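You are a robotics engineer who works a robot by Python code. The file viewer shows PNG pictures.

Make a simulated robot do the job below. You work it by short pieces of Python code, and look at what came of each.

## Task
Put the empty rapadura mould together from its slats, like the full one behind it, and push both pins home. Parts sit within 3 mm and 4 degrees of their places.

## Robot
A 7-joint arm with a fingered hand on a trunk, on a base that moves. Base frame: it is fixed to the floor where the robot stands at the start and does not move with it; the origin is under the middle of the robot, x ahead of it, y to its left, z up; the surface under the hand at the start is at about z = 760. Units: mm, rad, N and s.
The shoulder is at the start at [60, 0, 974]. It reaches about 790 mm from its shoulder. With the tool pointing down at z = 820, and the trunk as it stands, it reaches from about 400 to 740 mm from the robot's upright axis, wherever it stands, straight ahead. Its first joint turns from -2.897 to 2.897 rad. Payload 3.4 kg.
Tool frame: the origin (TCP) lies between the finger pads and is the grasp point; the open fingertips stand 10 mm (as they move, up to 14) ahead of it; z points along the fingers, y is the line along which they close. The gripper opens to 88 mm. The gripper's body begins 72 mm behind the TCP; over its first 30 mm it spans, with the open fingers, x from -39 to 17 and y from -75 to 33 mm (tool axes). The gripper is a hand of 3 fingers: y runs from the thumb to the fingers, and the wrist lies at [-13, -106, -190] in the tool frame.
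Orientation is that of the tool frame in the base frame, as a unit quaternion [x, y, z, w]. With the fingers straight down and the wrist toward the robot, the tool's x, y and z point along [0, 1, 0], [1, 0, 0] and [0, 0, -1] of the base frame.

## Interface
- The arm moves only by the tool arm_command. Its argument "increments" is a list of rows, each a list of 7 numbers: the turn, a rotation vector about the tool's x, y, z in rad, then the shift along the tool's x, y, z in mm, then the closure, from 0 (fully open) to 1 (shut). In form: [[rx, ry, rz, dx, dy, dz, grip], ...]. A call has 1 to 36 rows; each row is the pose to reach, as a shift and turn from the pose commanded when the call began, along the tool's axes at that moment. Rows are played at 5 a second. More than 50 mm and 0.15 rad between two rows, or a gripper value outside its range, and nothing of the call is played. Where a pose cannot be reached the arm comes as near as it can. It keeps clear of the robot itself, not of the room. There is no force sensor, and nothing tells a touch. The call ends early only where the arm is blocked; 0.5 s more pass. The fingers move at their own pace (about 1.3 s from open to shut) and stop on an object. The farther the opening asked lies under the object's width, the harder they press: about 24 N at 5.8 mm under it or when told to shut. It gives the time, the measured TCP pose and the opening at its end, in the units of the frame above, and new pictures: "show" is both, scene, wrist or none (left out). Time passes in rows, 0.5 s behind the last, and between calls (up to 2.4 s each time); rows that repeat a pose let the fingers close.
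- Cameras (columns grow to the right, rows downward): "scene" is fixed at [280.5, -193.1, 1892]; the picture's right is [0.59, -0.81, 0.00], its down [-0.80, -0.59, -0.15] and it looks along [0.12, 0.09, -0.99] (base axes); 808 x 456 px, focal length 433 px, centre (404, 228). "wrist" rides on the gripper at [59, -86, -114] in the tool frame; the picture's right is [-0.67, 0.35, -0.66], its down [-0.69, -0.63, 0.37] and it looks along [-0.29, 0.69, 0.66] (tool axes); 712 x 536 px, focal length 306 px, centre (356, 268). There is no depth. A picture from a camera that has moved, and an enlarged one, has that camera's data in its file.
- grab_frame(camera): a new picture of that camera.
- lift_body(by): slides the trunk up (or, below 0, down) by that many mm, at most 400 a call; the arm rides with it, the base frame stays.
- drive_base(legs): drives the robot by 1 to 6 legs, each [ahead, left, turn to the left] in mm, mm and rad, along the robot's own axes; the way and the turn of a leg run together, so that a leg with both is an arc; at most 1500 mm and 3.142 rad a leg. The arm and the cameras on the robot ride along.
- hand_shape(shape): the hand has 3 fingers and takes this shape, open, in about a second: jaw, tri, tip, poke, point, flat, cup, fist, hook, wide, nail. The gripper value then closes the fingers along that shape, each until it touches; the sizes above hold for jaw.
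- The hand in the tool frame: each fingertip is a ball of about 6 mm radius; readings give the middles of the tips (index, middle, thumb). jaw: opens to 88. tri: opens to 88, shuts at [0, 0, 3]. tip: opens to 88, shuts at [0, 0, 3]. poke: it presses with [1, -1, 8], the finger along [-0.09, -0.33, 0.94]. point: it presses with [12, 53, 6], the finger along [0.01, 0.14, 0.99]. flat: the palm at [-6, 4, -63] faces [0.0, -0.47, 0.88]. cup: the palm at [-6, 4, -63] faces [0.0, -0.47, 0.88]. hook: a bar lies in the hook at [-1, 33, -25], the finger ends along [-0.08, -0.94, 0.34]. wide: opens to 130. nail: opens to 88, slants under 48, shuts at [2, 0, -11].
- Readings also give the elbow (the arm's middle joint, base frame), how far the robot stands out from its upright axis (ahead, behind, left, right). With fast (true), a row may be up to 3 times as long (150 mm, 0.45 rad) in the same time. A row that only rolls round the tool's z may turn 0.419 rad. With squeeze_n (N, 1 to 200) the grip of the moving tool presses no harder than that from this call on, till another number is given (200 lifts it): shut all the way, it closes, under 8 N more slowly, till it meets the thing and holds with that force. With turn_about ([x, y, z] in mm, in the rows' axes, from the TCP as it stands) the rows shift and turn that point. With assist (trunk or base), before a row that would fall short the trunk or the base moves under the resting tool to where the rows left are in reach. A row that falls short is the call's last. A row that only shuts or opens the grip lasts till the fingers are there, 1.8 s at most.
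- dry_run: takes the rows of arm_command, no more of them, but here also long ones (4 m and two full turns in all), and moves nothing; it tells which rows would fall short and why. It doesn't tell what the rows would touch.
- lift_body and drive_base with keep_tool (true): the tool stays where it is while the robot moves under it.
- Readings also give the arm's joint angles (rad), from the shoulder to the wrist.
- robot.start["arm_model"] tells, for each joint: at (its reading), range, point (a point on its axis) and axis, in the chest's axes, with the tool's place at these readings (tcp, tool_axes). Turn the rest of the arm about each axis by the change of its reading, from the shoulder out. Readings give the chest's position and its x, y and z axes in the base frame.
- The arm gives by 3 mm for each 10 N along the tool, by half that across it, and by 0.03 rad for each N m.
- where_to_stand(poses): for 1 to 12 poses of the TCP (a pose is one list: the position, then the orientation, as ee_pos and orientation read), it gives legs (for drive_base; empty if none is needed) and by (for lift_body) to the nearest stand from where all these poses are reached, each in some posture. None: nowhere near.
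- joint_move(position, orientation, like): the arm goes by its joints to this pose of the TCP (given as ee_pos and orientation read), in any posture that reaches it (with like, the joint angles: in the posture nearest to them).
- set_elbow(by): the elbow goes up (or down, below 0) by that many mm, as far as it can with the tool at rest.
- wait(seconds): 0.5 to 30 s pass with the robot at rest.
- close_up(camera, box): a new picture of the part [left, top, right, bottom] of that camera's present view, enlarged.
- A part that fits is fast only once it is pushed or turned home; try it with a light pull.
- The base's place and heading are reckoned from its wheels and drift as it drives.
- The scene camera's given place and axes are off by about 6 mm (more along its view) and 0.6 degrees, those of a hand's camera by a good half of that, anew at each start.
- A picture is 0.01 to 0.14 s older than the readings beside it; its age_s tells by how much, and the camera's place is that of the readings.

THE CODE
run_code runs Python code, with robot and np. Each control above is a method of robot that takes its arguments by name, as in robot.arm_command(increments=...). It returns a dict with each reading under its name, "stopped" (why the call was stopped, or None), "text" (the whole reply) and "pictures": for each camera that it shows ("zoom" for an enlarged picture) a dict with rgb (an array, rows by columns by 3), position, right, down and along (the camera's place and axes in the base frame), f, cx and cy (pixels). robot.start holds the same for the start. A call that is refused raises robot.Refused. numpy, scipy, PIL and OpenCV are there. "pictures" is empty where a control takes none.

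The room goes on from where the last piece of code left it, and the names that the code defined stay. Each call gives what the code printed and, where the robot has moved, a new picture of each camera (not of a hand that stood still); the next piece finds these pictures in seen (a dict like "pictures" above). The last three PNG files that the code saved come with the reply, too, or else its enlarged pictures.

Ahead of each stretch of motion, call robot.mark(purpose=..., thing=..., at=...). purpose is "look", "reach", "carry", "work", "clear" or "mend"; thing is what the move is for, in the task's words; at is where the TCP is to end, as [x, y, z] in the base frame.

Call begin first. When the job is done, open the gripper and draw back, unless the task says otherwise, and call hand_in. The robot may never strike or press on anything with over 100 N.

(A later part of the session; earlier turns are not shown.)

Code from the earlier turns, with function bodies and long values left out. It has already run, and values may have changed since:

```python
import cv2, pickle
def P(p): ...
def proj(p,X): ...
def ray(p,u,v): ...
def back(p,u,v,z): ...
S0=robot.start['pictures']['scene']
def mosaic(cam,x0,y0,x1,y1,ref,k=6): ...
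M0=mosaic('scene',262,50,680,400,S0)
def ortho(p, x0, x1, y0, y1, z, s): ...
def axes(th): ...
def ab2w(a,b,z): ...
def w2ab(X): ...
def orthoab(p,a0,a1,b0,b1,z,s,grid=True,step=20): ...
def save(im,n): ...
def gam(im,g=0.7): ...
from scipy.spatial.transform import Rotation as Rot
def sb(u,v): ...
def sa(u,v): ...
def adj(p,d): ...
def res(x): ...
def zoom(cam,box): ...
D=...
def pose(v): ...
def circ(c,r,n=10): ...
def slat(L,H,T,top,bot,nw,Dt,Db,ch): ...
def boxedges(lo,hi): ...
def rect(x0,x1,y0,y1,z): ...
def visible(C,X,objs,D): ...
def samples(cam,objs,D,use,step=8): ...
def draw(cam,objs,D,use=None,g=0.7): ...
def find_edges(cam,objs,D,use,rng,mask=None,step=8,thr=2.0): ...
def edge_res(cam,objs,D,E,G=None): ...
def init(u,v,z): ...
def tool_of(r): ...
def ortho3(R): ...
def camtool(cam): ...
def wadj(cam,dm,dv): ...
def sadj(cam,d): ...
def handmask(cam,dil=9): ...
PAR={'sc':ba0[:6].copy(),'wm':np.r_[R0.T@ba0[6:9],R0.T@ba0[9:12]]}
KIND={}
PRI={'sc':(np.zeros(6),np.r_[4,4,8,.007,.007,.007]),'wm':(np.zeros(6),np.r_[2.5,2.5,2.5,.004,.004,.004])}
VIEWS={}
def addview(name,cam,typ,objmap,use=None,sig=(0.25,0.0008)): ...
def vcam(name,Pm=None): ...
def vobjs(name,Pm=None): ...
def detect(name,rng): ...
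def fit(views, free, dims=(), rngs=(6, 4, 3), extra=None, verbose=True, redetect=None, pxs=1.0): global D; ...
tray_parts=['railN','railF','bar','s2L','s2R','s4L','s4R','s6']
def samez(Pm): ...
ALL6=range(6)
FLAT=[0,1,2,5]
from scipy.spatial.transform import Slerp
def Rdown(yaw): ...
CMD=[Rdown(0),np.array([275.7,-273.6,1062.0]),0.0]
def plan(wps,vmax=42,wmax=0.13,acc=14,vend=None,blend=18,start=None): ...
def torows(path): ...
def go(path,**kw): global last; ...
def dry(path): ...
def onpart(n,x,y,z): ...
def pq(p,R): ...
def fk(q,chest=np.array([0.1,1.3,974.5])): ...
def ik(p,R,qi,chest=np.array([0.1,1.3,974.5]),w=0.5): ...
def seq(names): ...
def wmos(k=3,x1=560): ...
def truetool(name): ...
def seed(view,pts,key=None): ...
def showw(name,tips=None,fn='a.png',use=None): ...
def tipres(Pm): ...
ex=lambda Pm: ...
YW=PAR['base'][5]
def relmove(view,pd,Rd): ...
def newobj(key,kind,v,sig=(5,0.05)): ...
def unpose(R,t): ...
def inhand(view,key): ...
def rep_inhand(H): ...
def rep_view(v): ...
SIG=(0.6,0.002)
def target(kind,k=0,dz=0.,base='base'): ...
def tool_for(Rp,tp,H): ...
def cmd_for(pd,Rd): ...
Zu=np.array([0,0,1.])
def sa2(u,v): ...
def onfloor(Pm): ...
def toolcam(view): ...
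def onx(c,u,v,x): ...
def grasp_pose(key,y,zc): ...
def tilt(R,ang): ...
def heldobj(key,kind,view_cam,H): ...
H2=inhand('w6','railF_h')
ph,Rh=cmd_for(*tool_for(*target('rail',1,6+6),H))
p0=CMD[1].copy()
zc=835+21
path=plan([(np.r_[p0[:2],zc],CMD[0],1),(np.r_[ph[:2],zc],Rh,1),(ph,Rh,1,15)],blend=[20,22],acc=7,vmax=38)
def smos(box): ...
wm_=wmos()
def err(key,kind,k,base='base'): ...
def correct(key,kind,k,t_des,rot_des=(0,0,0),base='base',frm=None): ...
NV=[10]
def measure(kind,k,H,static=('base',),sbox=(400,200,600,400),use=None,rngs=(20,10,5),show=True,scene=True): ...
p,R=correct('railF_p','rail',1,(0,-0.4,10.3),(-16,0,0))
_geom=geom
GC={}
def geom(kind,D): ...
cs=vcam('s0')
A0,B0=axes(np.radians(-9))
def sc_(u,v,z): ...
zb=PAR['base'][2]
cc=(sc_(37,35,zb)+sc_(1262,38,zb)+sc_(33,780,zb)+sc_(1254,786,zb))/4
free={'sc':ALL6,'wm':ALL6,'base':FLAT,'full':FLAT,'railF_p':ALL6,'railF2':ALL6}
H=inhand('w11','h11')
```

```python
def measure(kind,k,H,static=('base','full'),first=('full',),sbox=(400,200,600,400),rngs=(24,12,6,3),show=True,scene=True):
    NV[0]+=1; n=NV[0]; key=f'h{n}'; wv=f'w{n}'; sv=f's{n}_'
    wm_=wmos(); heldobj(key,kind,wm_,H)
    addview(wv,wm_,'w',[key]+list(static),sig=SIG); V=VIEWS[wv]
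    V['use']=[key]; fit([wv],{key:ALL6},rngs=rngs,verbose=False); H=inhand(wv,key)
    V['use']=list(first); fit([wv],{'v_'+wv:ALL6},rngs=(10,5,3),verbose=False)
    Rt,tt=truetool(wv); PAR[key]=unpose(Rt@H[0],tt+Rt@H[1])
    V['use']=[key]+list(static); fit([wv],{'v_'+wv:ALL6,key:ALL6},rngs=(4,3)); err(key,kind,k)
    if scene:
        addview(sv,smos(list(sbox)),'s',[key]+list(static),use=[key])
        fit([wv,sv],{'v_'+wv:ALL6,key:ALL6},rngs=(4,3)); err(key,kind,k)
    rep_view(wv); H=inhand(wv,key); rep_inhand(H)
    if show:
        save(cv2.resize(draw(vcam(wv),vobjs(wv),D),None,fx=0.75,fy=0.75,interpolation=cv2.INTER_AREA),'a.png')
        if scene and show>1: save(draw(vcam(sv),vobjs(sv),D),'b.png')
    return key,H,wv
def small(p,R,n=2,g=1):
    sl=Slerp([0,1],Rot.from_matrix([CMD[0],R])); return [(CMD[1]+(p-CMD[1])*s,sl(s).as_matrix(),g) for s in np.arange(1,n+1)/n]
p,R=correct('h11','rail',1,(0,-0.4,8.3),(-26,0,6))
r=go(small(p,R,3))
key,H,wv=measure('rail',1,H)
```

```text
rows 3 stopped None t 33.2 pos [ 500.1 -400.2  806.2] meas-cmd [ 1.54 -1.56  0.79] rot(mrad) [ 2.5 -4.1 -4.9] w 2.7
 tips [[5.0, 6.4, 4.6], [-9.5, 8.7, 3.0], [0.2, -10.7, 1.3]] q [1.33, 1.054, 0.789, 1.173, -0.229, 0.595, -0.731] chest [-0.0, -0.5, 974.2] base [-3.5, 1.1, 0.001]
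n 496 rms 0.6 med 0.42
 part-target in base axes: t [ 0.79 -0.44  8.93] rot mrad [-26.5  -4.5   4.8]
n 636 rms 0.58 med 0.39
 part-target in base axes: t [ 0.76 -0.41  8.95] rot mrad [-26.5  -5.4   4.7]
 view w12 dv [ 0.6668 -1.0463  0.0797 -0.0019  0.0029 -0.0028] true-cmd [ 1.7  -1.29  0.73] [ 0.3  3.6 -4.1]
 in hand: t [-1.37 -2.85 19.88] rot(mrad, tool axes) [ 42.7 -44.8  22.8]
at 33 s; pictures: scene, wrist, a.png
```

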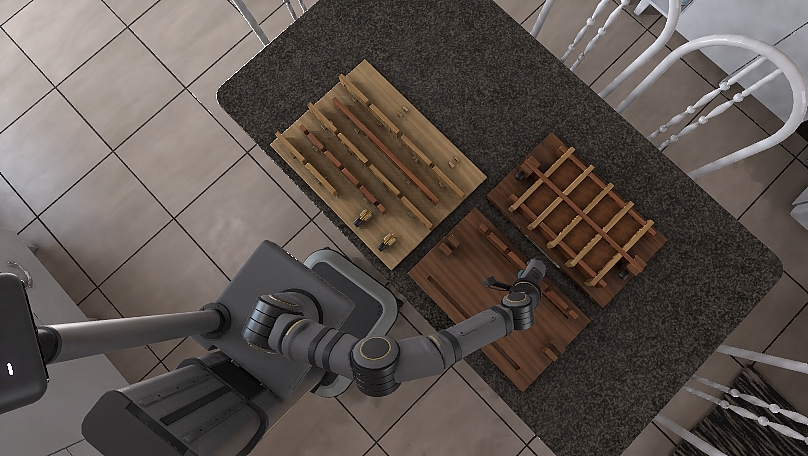

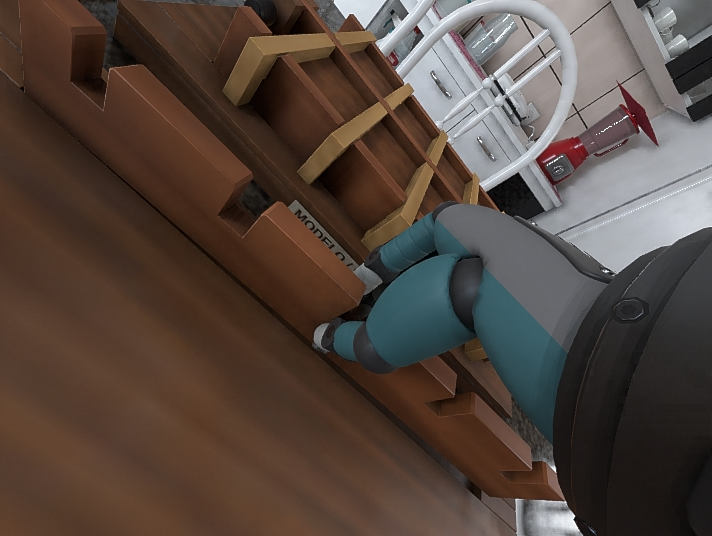

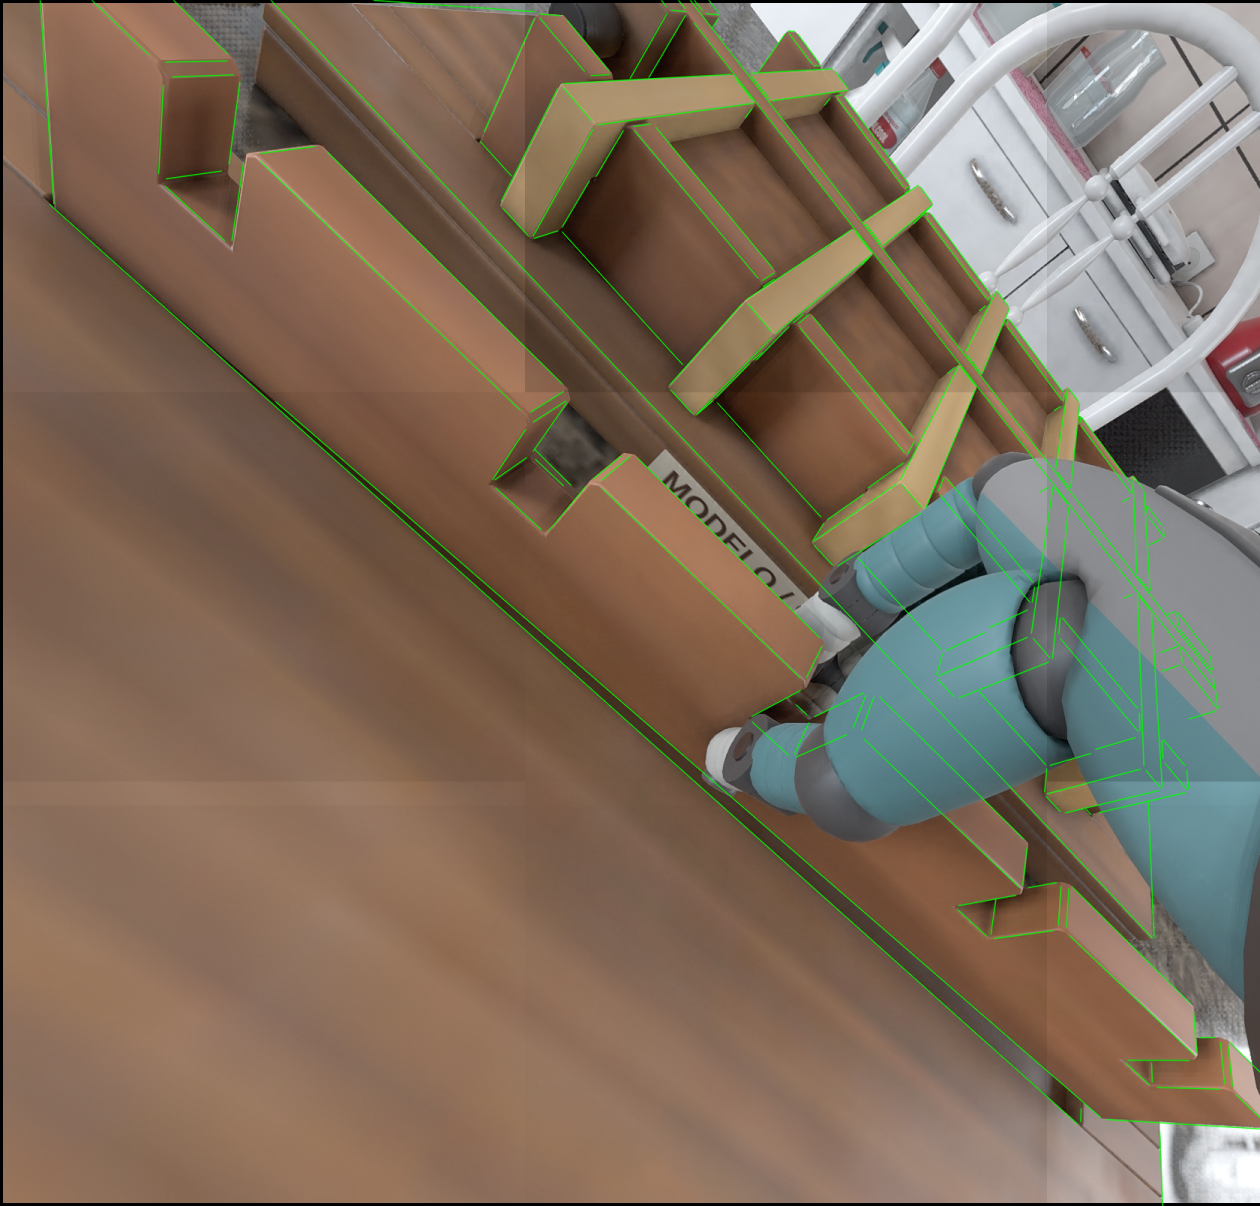

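```python
steps=[((0.1,-0.1,7.2),(-25,0,0.5)),((0,0.2,4.8),(-20,0,0)),((0,0.2,2.2),(-10,0,0)),((0,0.1,-0.6),(0,0,0))]
path=[correct(key,'rail',1,t_,r_)+(1,) for t_,r_ in steps]
r=go(path)
key,H,wv=measure('rail',1,H)
```

```text
rows 4 stopped None t 34.3 pos [ 498.8 -399.6  797.9] meas-cmd [ 0.88 -1.07  2.  ] rot(mrad) [-0.   0.5  0.4] w 2.7
 tips [[4.2, 7.0, 4.1], [-9.5, 8.7, 3.0], [0.2, -10.3, 2.5]] q [1.328, 1.084, 0.791, 1.148, -0.222, 0.614, -0.74] chest [-0.1, -0.3, 974.3] base [-3.5, 1.1, 0.001]
n 469 rms 0.59 med 0.37
 part-target in base axes: t [0.24 0.54 0.99] rot mrad [ -0.5 -11.8  -0.4]
n 579 rms 0.58 med 0.39
 part-target in base axes: t [0.22 0.55 1.09] rot mrad [ -0.5 -13.7  -0.5]
 view w13 dv [ 0.5323 -0.5091  0.712  -0.0027 -0.0013 -0.001 ] true-cmd [ 1.43 -0.78  1.89] [-1.6  2.7  0.8]
 in hand: t [-1.35 -2.28 19.42] rot(mrad, tool axes) [ 30.2 -43.9  27.9]
at 34 s; pictures: scene, wrist, a.png
```

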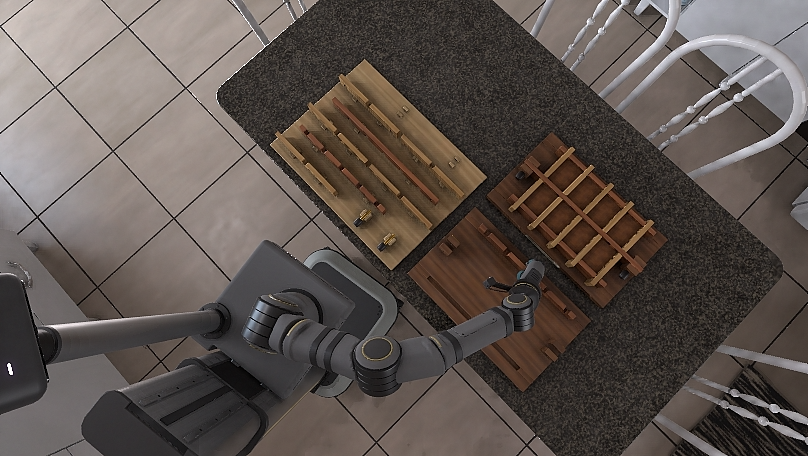

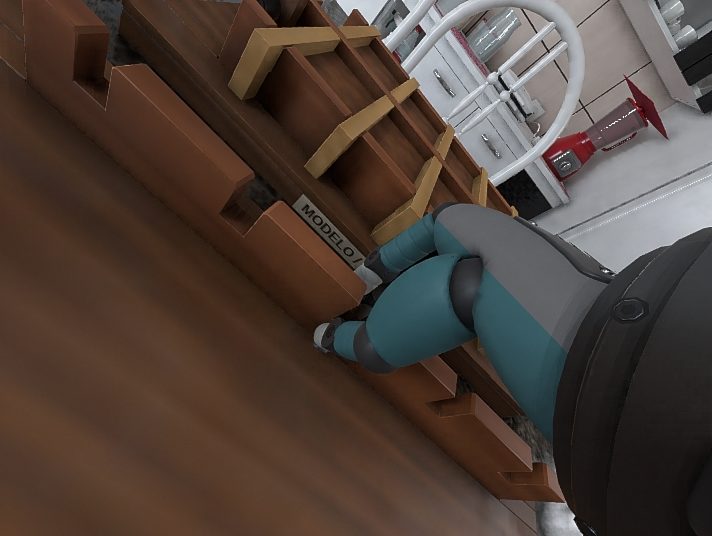

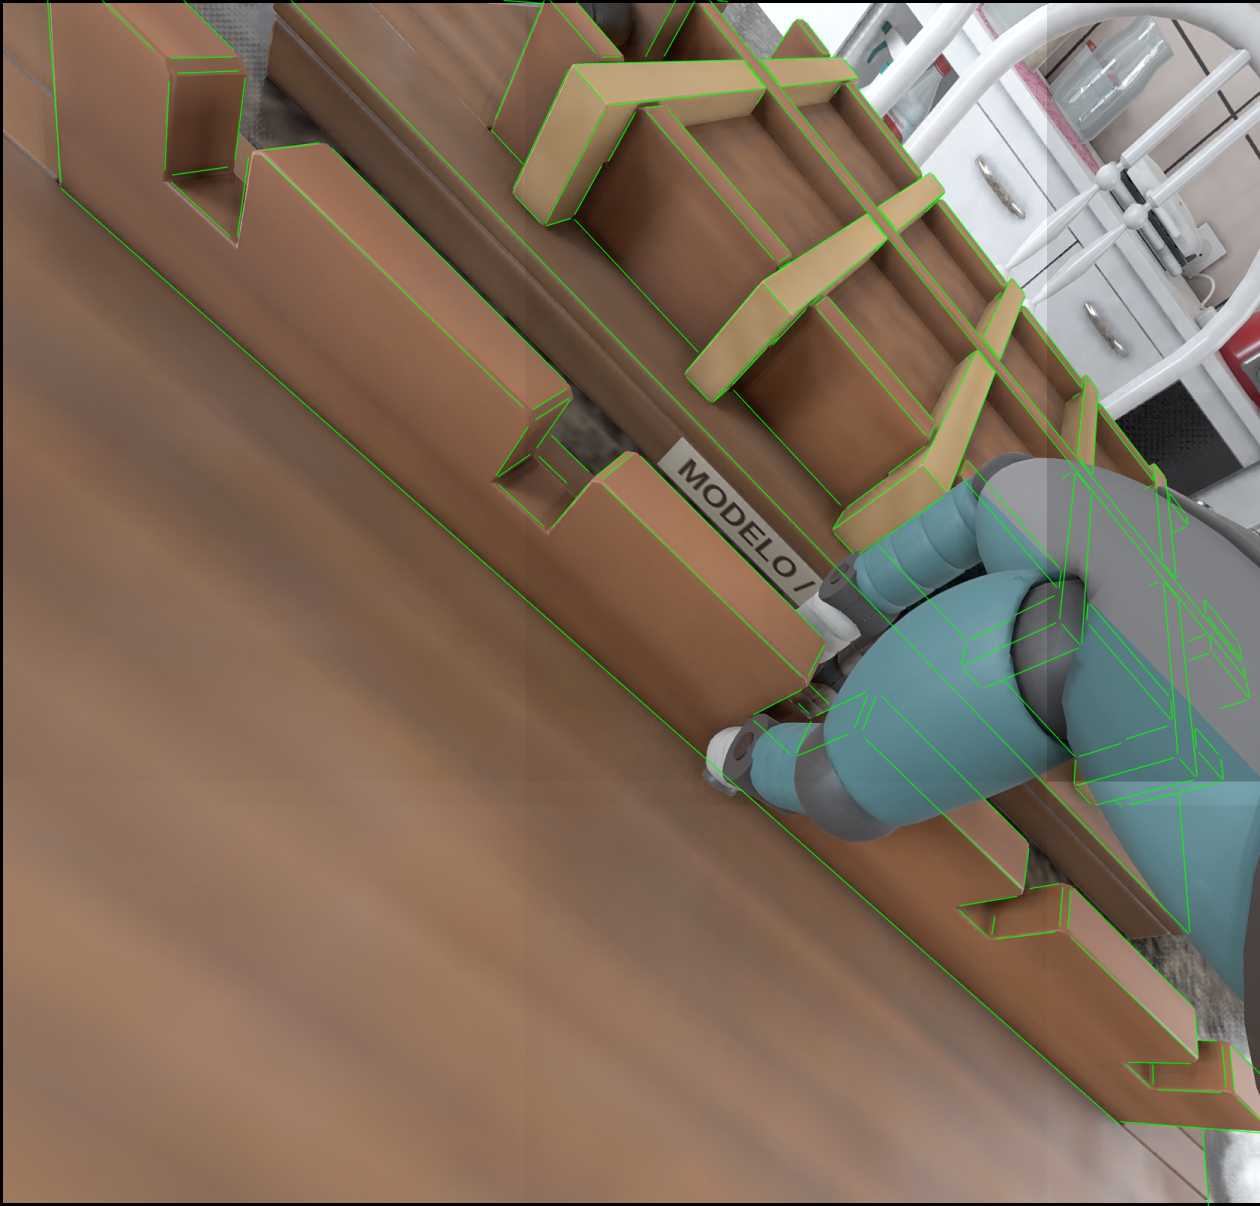

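```python
# parts of the sample sit a little above the board: make that a model size
D['zo']=0.8; GC.clear()
def geom(kind,D):
    key=(kind,tuple(D.values()))
    if key in GC: return GC[key]
    if kind=='full':
        S=[];Bx=[]
        def add(k,R,t):
            s,b=_geom(k,D); S.append(s@R.T+t); bb=b@R.T+t; Bx.append(np.stack([bb.min(1),bb.max(1)],1))
        I=np.eye(3); Rz=np.array([[0,1,0],[-1,0,0],[0,0,1.]]); zo=D['zo']
        add('base',I,np.zeros(3)); add('bar',I,np.array([0,0,zo]))
        for k in(-1,1): add('rail',I,np.array([k*D['ga'],0,zo-6.]))
        for k in range(-2,3): add('cross',Rz,np.array([0,k*D['p'],zo]))
        Bx.append(np.array([[[-88,-130,0],[88,130,30.]],[[-45,171,11],[-20,189,29]],[[-45,-189,11],[-20,-171,29]]]))
        out=np.concatenate(S),np.concatenate(Bx)
    else: out=_geom(kind,D)
    if len(GC)>400: GC.clear()
    GC[key]=out; return out
PAR['full'][2]=PAR['base'][2]
ex2=lambda Pm: np.r_[ex(Pm),(Pm['full'][2]-Pm['base'][2])/0.02]
fit(['s0','s1','s2','s7','w0','w1','w3','w4','w7'],free,dims=['zo'],extra=ex2,rngs=(3,))
print(D['zo']); 
for n in ['sc','wm','base','full','railN']: print(n,PAR[n].round(4))
YW=PAR['base'][5]; RA=Rdown(YW); RB=Rdown(YW-np.pi/2); A,B=axes(YW)
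p0=CMD[1].copy()
gd,Rg=grasp_pose('railN',0,17.5); BIAS=[np.array([0.8,0.3,0.6]),np.array([0.0,0.003,0.002])]; p,R=cmd_for(gd,Rg); pre=p+48*Zu
robot.mark(purpose='clear',thing='far long slat',at=[float(x) for x in p0+45*Zu])
go([(p0,CMD[0],0.72)])
robot.mark(purpose='reach',thing='near long slat',at=[float(x) for x in p])
zc=868
path=plan([(np.r_[p0[:2],zc],CMD[0],0.64),(np.r_[p[:2],zc],R,0.62),(pre,R,0.62)],blend=[30,25],vmax=46)
d=dry(path)
r=go(path)
```

```text
n 6238 rms 0.46 med 0.24
1.0834596847919107
sc [ 2.2135 -0.8772 15.1257  0.0096  0.0079 -0.0049]
wm [-1.4898 -1.4225 -1.5238  0.0003 -0.0013 -0.0055]
base [ 406.8889 -384.6321  783.1654    0.        0.       -0.169 ]
full [ 697.7145 -434.2861  783.1578    0.        0.       -0.1688]
railN [438.2714 137.4832 771.7872   0.       0.      -0.1694]
rows 1 stopped None t 35.5 pos [ 499.5 -399.1  797.5] meas-cmd [ 1.58 -0.57  1.6 ] rot(mrad) [3.  3.1 0.6] w 24.1
 tips [[4.2, 19.8, 2.8], [-10.4, 17.8, 2.5], [0.4, -19.4, 1.5]] q [1.328, 1.086, 0.791, 1.148, -0.222, 0.614, -0.742] chest [-0.1, -0.4, 974.2] base [-3.5, 1.1, 0.001]
every row is in reach
fingertips at the last pose, as now bent (base frame): [[458.0, 137.0, 837.0], [454.0, 123.0, 837.0], [419.0, 139.0, 837.0]]
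rows 17 stopped None t 40.1 pos [436.4 134.9 841.2] meas-cmd [-1.07 -2.28  2.01] rot(mrad) [-1.8 -1.1  0.1] w 32.0
 tips [[5.1, 22.1, 3.9], [-10.3, 22.6, 3.8], [0.0, -23.5, 1.6]] q [1.377, -0.454, 1.745, 2.262, 0.215, 0.26, 0.494] chest [-0.6, 0.4, 973.7] base [-3.5, 1.1, 0.001]
at 40 s; pictures: scene, wrist
```

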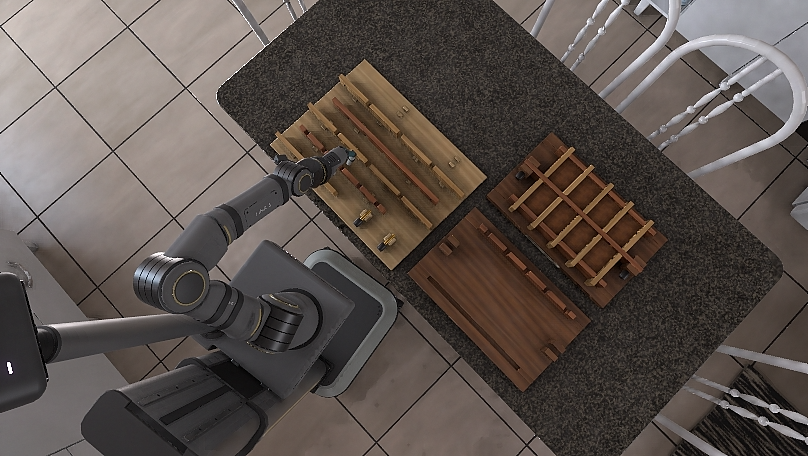

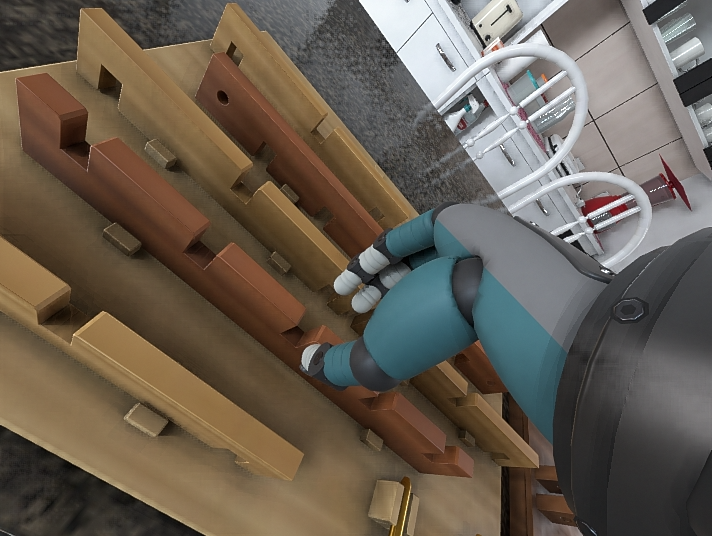

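```python
def target(kind,k=0,dz=0.,base='base'):
    Rb,tb=pose(PAR[base])
    if kind=='rail': R=Rb; t=tb+Rb@np.array([k*D['ga'],0,-6.0])
    elif kind=='cross': R=Rb@Rot.from_euler('z',-np.pi/2).as_matrix(); t=tb+Rb@np.array([0,k*D['p'],0])
    else: R=Rb; t=tb.copy()
    return R,t+np.array([0,0,dz+D['zo']])
PLACED=[]
def placed(name,kind,k,sbox=(400,200,600,400)):
    newobj(name,kind,unpose(*target(kind,k)),sig=(2,0.08)); PRI[name][1][2]=1.0
    NV[0]+=1; sv=f'sp{NV[0]}'; b0=PAR['base'].copy()
    if name not in [p_[0] for p_ in PLACED]: PLACED.append((name,kind,k))
    names=[p_[0] for p_ in PLACED]
    addview(sv,smos(list(sbox)),'s',['base']+names)
    fr={n:ALL6 for n in names}; fr['base']=[0,1,5]
    fit([sv],fr,rngs=(6,3)); print(' base moved',(PAR['base']-b0).round(4))
    for n,kd,kk in PLACED: print(n,end=''); err(n,kd,kk)
    return sv
sv=placed('pF','rail',1)
ONTRAY=[n for n in tray_parts if n!='railF']
def lookw(objs_,use=None,rngs=(16,8,4,3)):
    NV[0]+=1; wv=f'w{NV[0]}'; addview(wv,wmos(),'w',objs_,use=use,sig=SIG); fit([wv],{'v_'+wv:ALL6},rngs=rngs); rep_view(wv); return wv
wv=lookw(ONTRAY)
gd,Rg=grasp_pose('railN',0,17.5); p,R=relmove(wv,gd,Rg); print(p-CMD[1])
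im=showw(wv); save(cv2.resize(im,None,fx=0.7,fy=0.7,interpolation=cv2.INTER_AREA),'a.png')
```

```text
n 503 rms 0.46 med 0.25
 base moved [-0.0482  0.0169  0.      0.      0.      0.    ]
pF part-target in base axes: t [-0.07  0.78  0.84] rot mrad [  4.  -10.6   0.7]
n 545 rms 0.54 med 0.3
 view w15 dv [-0.094  -0.2115  0.6255 -0.001  -0.0013 -0.0006] true-cmd [-1.57 -2.07  1.67] [-0.2  1.1 -1.7]
[  2.3672   2.3676 -49.0662]
at 40 s; pictures: a.png
```

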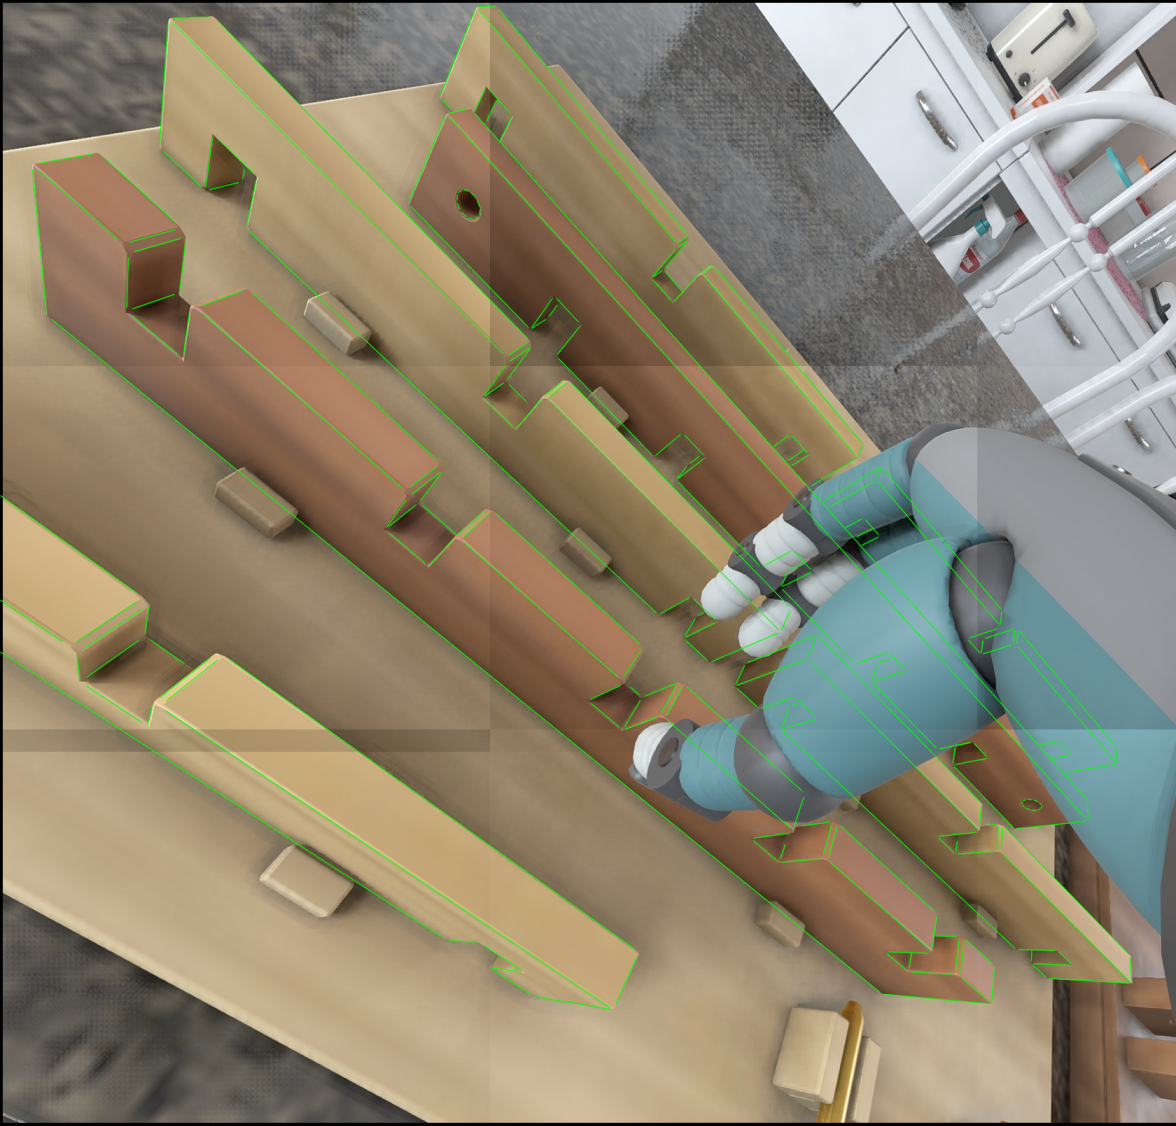

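```python
def grip(name,p,R,statics,sq,g0=0.68):
    r=go(plan([(p,R,g0,22)],acc=10)+[(p,R,1.0)],squeeze_n=sq)
    NV[0]+=1; wv=f'w{NV[0]}'; key=f'g{NV[0]}'; newobj(key,KIND[name],PAR[name],sig=(5,0.1))
    addview(wv,wmos(),'w',[key]+statics,sig=SIG); V=VIEWS[wv]
    if statics:
        V['use']=list(statics); fit([wv],{'v_'+wv:ALL6},rngs=(14,7,3),verbose=False)
    V['use']=[key]; fit([wv],{key:ALL6},rngs=(20,10,5,3),verbose=False)
    V['use']=[key]+statics; fit([wv],{'v_'+wv:ALL6,key:ALL6},rngs=(3,))
    print(' moved by',(PAR[key]-PAR[name]).round(4)); rep_view(wv); H=inhand(wv,key); rep_inhand(H)
    save(cv2.resize(draw(vcam(wv),vobjs(wv),D),None,fx=0.7,fy=0.7,interpolation=cv2.INTER_AREA),'a.png')
    return H
ONTRAY.remove('railN')
H=grip('railN',p,R,ONTRAY,14)
```

```text
rows 6 stopped None t 42.9 pos [441.7 136.8 790.4] meas-cmd [ 1.86 -2.75  0.28] rot(mrad) [-1.9 -3.   2. ] w 4.7
 tips [[5.4, 5.7, 3.2], [-9.0, 7.1, 2.5], [0.0, -13.4, 3.3]] q [1.662, -0.524, 2.063, 2.262, 0.288, 0.106, 0.473] chest [-0.5, 0.4, 973.7] base [-3.5, 1.1, 0.001]
n 372 rms 0.68 med 0.47
 moved by [-1.0277  0.2253  0.1506 -0.0021 -0.0001  0.0002]
 view w16 dv [-0.8333  0.9308 -0.0893 -0.0024  0.0004  0.0002] true-cmd [ 1.33 -1.75  0.61] [-3.4  0.   2.3]
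 in hand: t [-0.68 -3.89 18.79] rot(mrad, tool axes) [1.5 0.9 3.8]
at 43 s; pictures: scene, wrist, a.png
```

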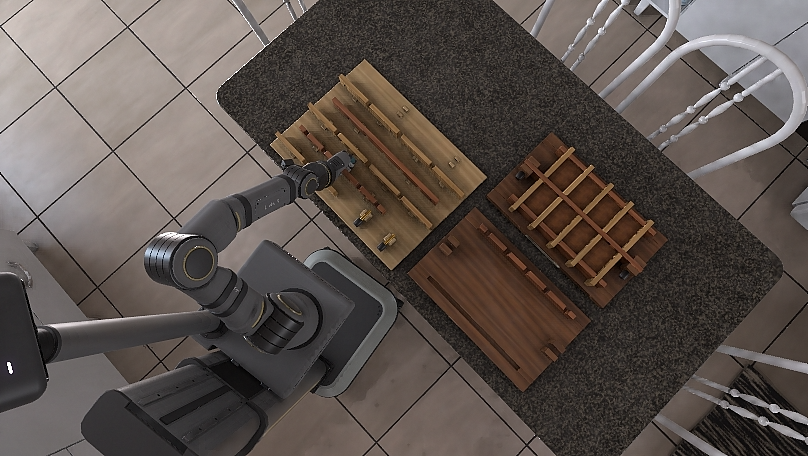

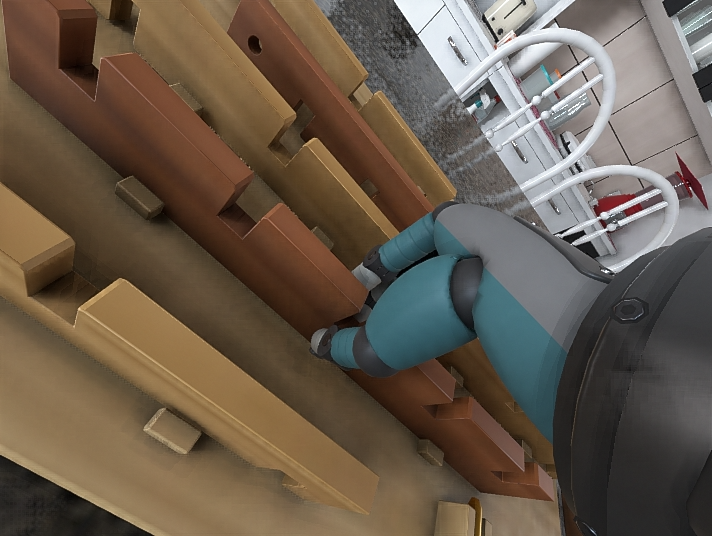

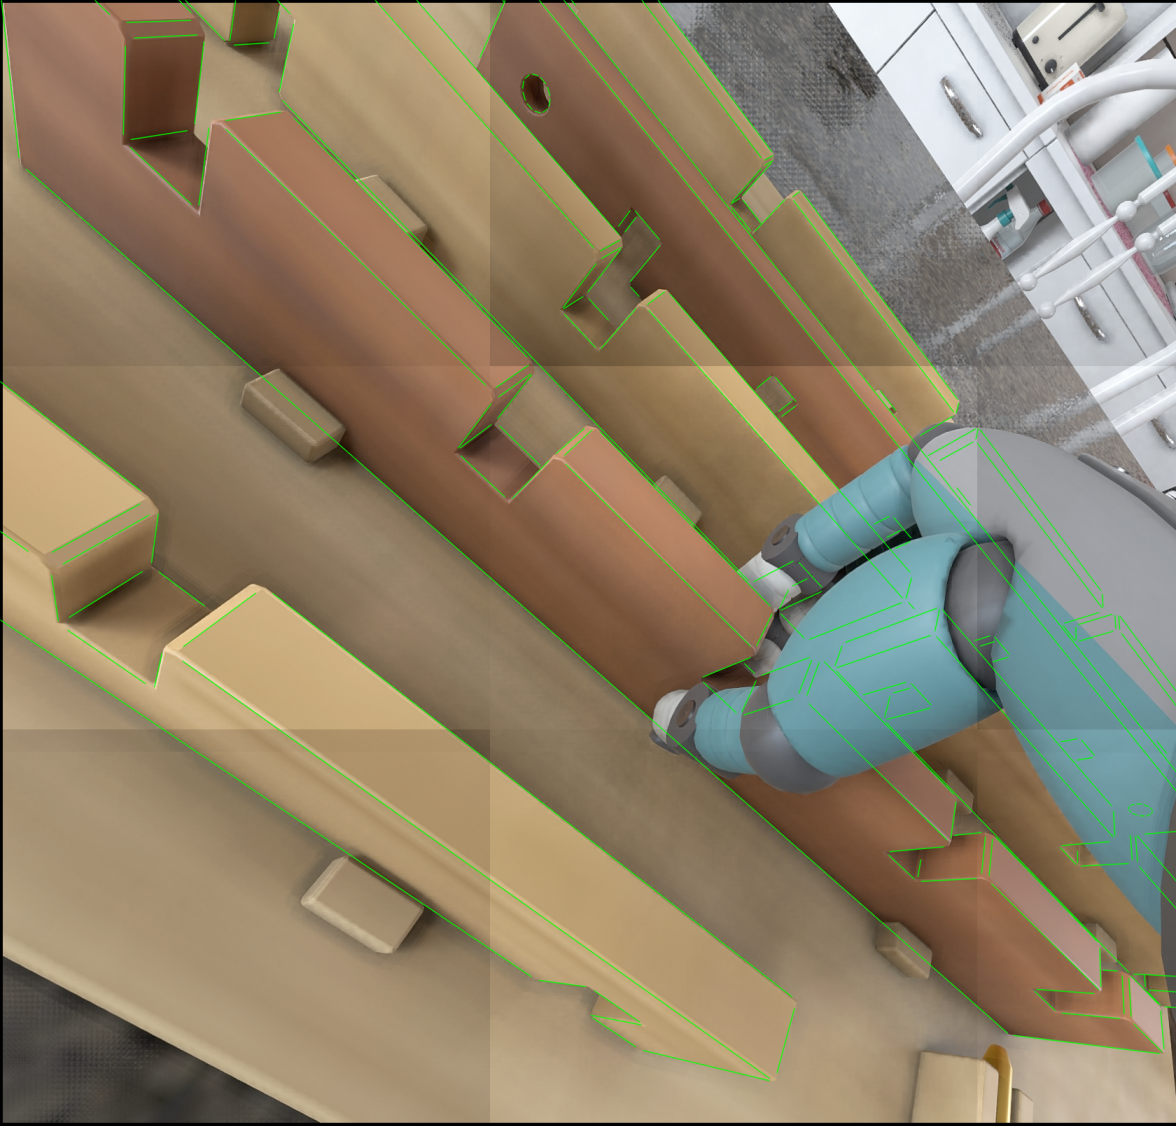

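```python
BIAS=[np.array([0.8,-0.6,0.8]),np.array([-0.001,0.003,0.001])]
Hn=(H[0],H[1]+np.array([0,1.5,0.3]))
ph,Rh=cmd_for(*tool_for(*target('rail',-1,5+8),Hn))
p0=CMD[1].copy(); zc=830+19
path=plan([(p0+12*Zu,CMD[0],1,14),(np.r_[p0[:2],zc],CMD[0],1),(np.r_[ph[:2],zc],Rh,1),(ph,Rh,1,15)],blend=[0,18,18],acc=8,vmax=40)
d=dry(path)
if 'every row' in d['text']:
    robot.mark(purpose='carry',thing='near long slat',at=[float(x) for x in ph-13*Zu])
    r=go(path)
    key,H,wv=measure('rail',-1,Hn,static=('base','full','pF'),first=('full','pF'),show=2)
```

```text
every row is in reach
fingertips at the last pose, as now bent (base frame): [[325.0, -364.0, 806.0], [323.0, -379.0, 807.0], [305.0, -367.0, 807.0]]
rows 21 stopped None t 48.2 pos [ 319.4 -368.9  810.9] meas-cmd [ 1.61 -0.66  1.36] rot(mrad) [-1.6  0.2  0.5] w 2.9
 tips [[5.4, 5.7, 3.2], [-8.7, 8.0, 3.4], [-0.2, -11.5, 3.0]] q [0.637, 0.553, -0.635, 1.876, 1.292, 0.881, -1.904] chest [0.7, 0.5, 974.4] base [-3.5, 1.1, 0.001]
n 710 rms 0.58 med 0.31
 part-target in base axes: t [-2.61  0.48 11.77] rot mrad [30.6 96.9 46.8]
n 841 rms 0.56 med 0.31
 part-target in base axes: t [-2.18  0.41 10.97] rot mrad [29.8 96.7 46.7]
 view w17 dv [ 0.8003  0.0095  1.0427 -0.     -0.0011 -0.0007] true-cmd [ 0.86 -0.98 -0.61] [-0.5  1.9  0.7]
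 in hand: t [ 0.1  -4.71 19.71] rot(mrad, tool axes) [ 99.1  30.2 -43.1]
at 48 s; pictures: scene, wrist, a.png, b.png
```

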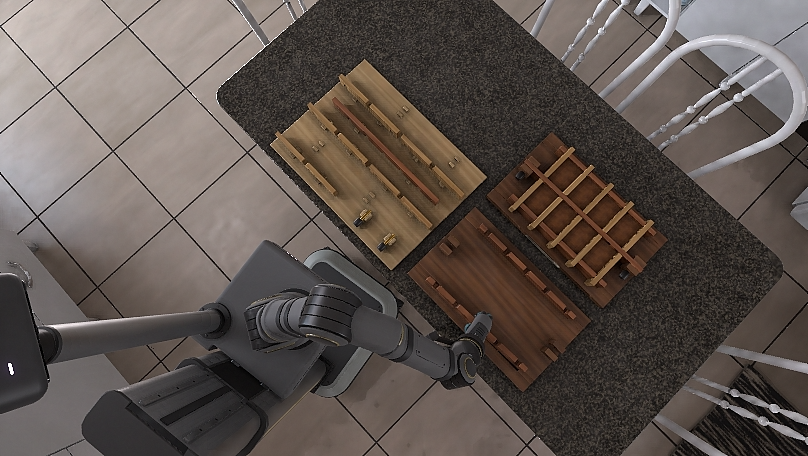

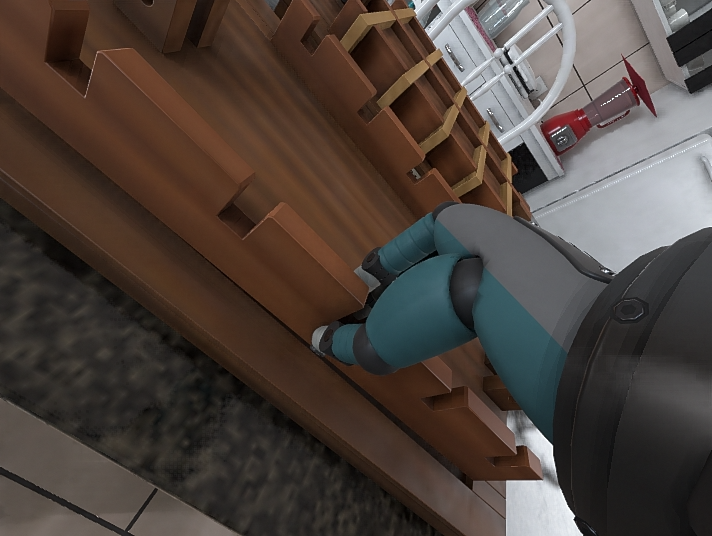

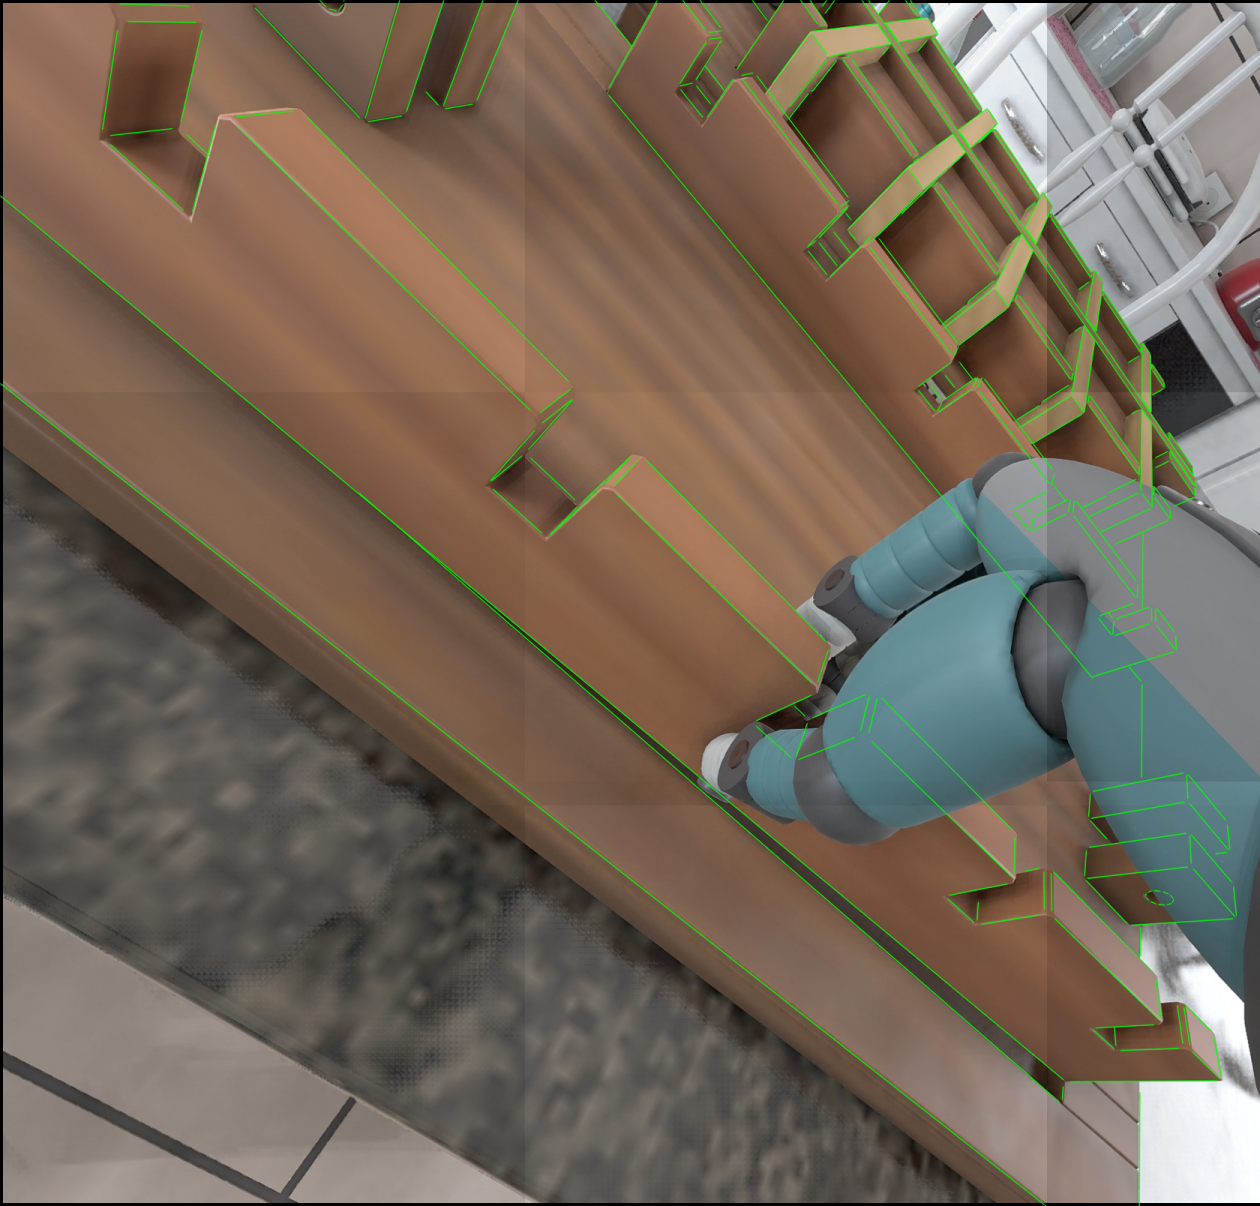

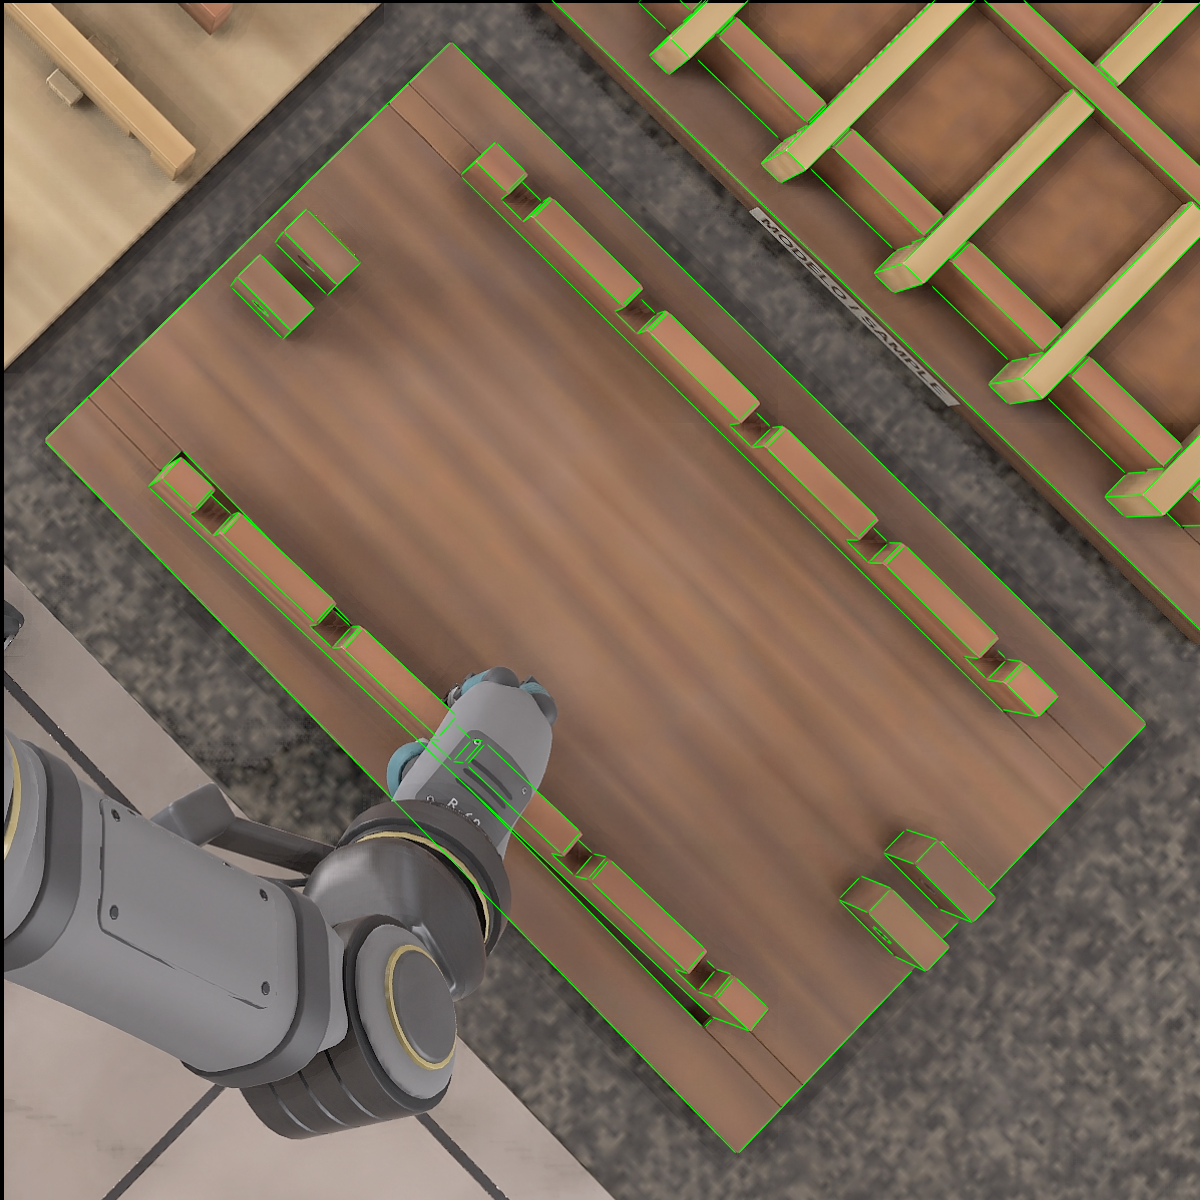

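```python
p,R=correct(key,'rail',-1,(0,0.4,9.6),(22,0,0))
r=go(small(p,R,3))
key,H,wv=measure('rail',-1,H,static=('base','full','pF'),first=('full','pF'))
```

```text
rows 3 stopped None t 49.1 pos [ 317.8 -369.4  809.2] meas-cmd [-0.24 -1.13  0.77] rot(mrad) [-2.   4.9  0.9] w 2.8
 tips [[5.4, 5.7, 3.2], [-8.7, 8.0, 3.4], [-0.2, -11.5, 3.0]] q [0.682, 0.525, -0.6, 1.951, 1.438, 0.86, -2.039] chest [0.6, 0.5, 974.4] base [-3.5, 1.1, 0.001]
n 722 rms 0.57 med 0.34
 part-target in base axes: t [-0.72  0.87 10.21] rot mrad [21.4  8.   4.4]
n 838 rms 0.56 med 0.34
 part-target in base axes: t [-0.33  0.96  9.61] rot mrad [19.9  7.2  3.4]
 view w18 dv [ 1.0352 -0.8345  0.629   0.0015  0.0011  0.001 ] true-cmd [ 0.85 -0.32 -0.58] [-1.3 10.9  4.1]
 in hand: t [ 0.01 -4.72 19.65] rot(mrad, tool axes) [ 97.5  30.5 -43.2]
at 49 s; pictures: scene, wrist, a.png
```

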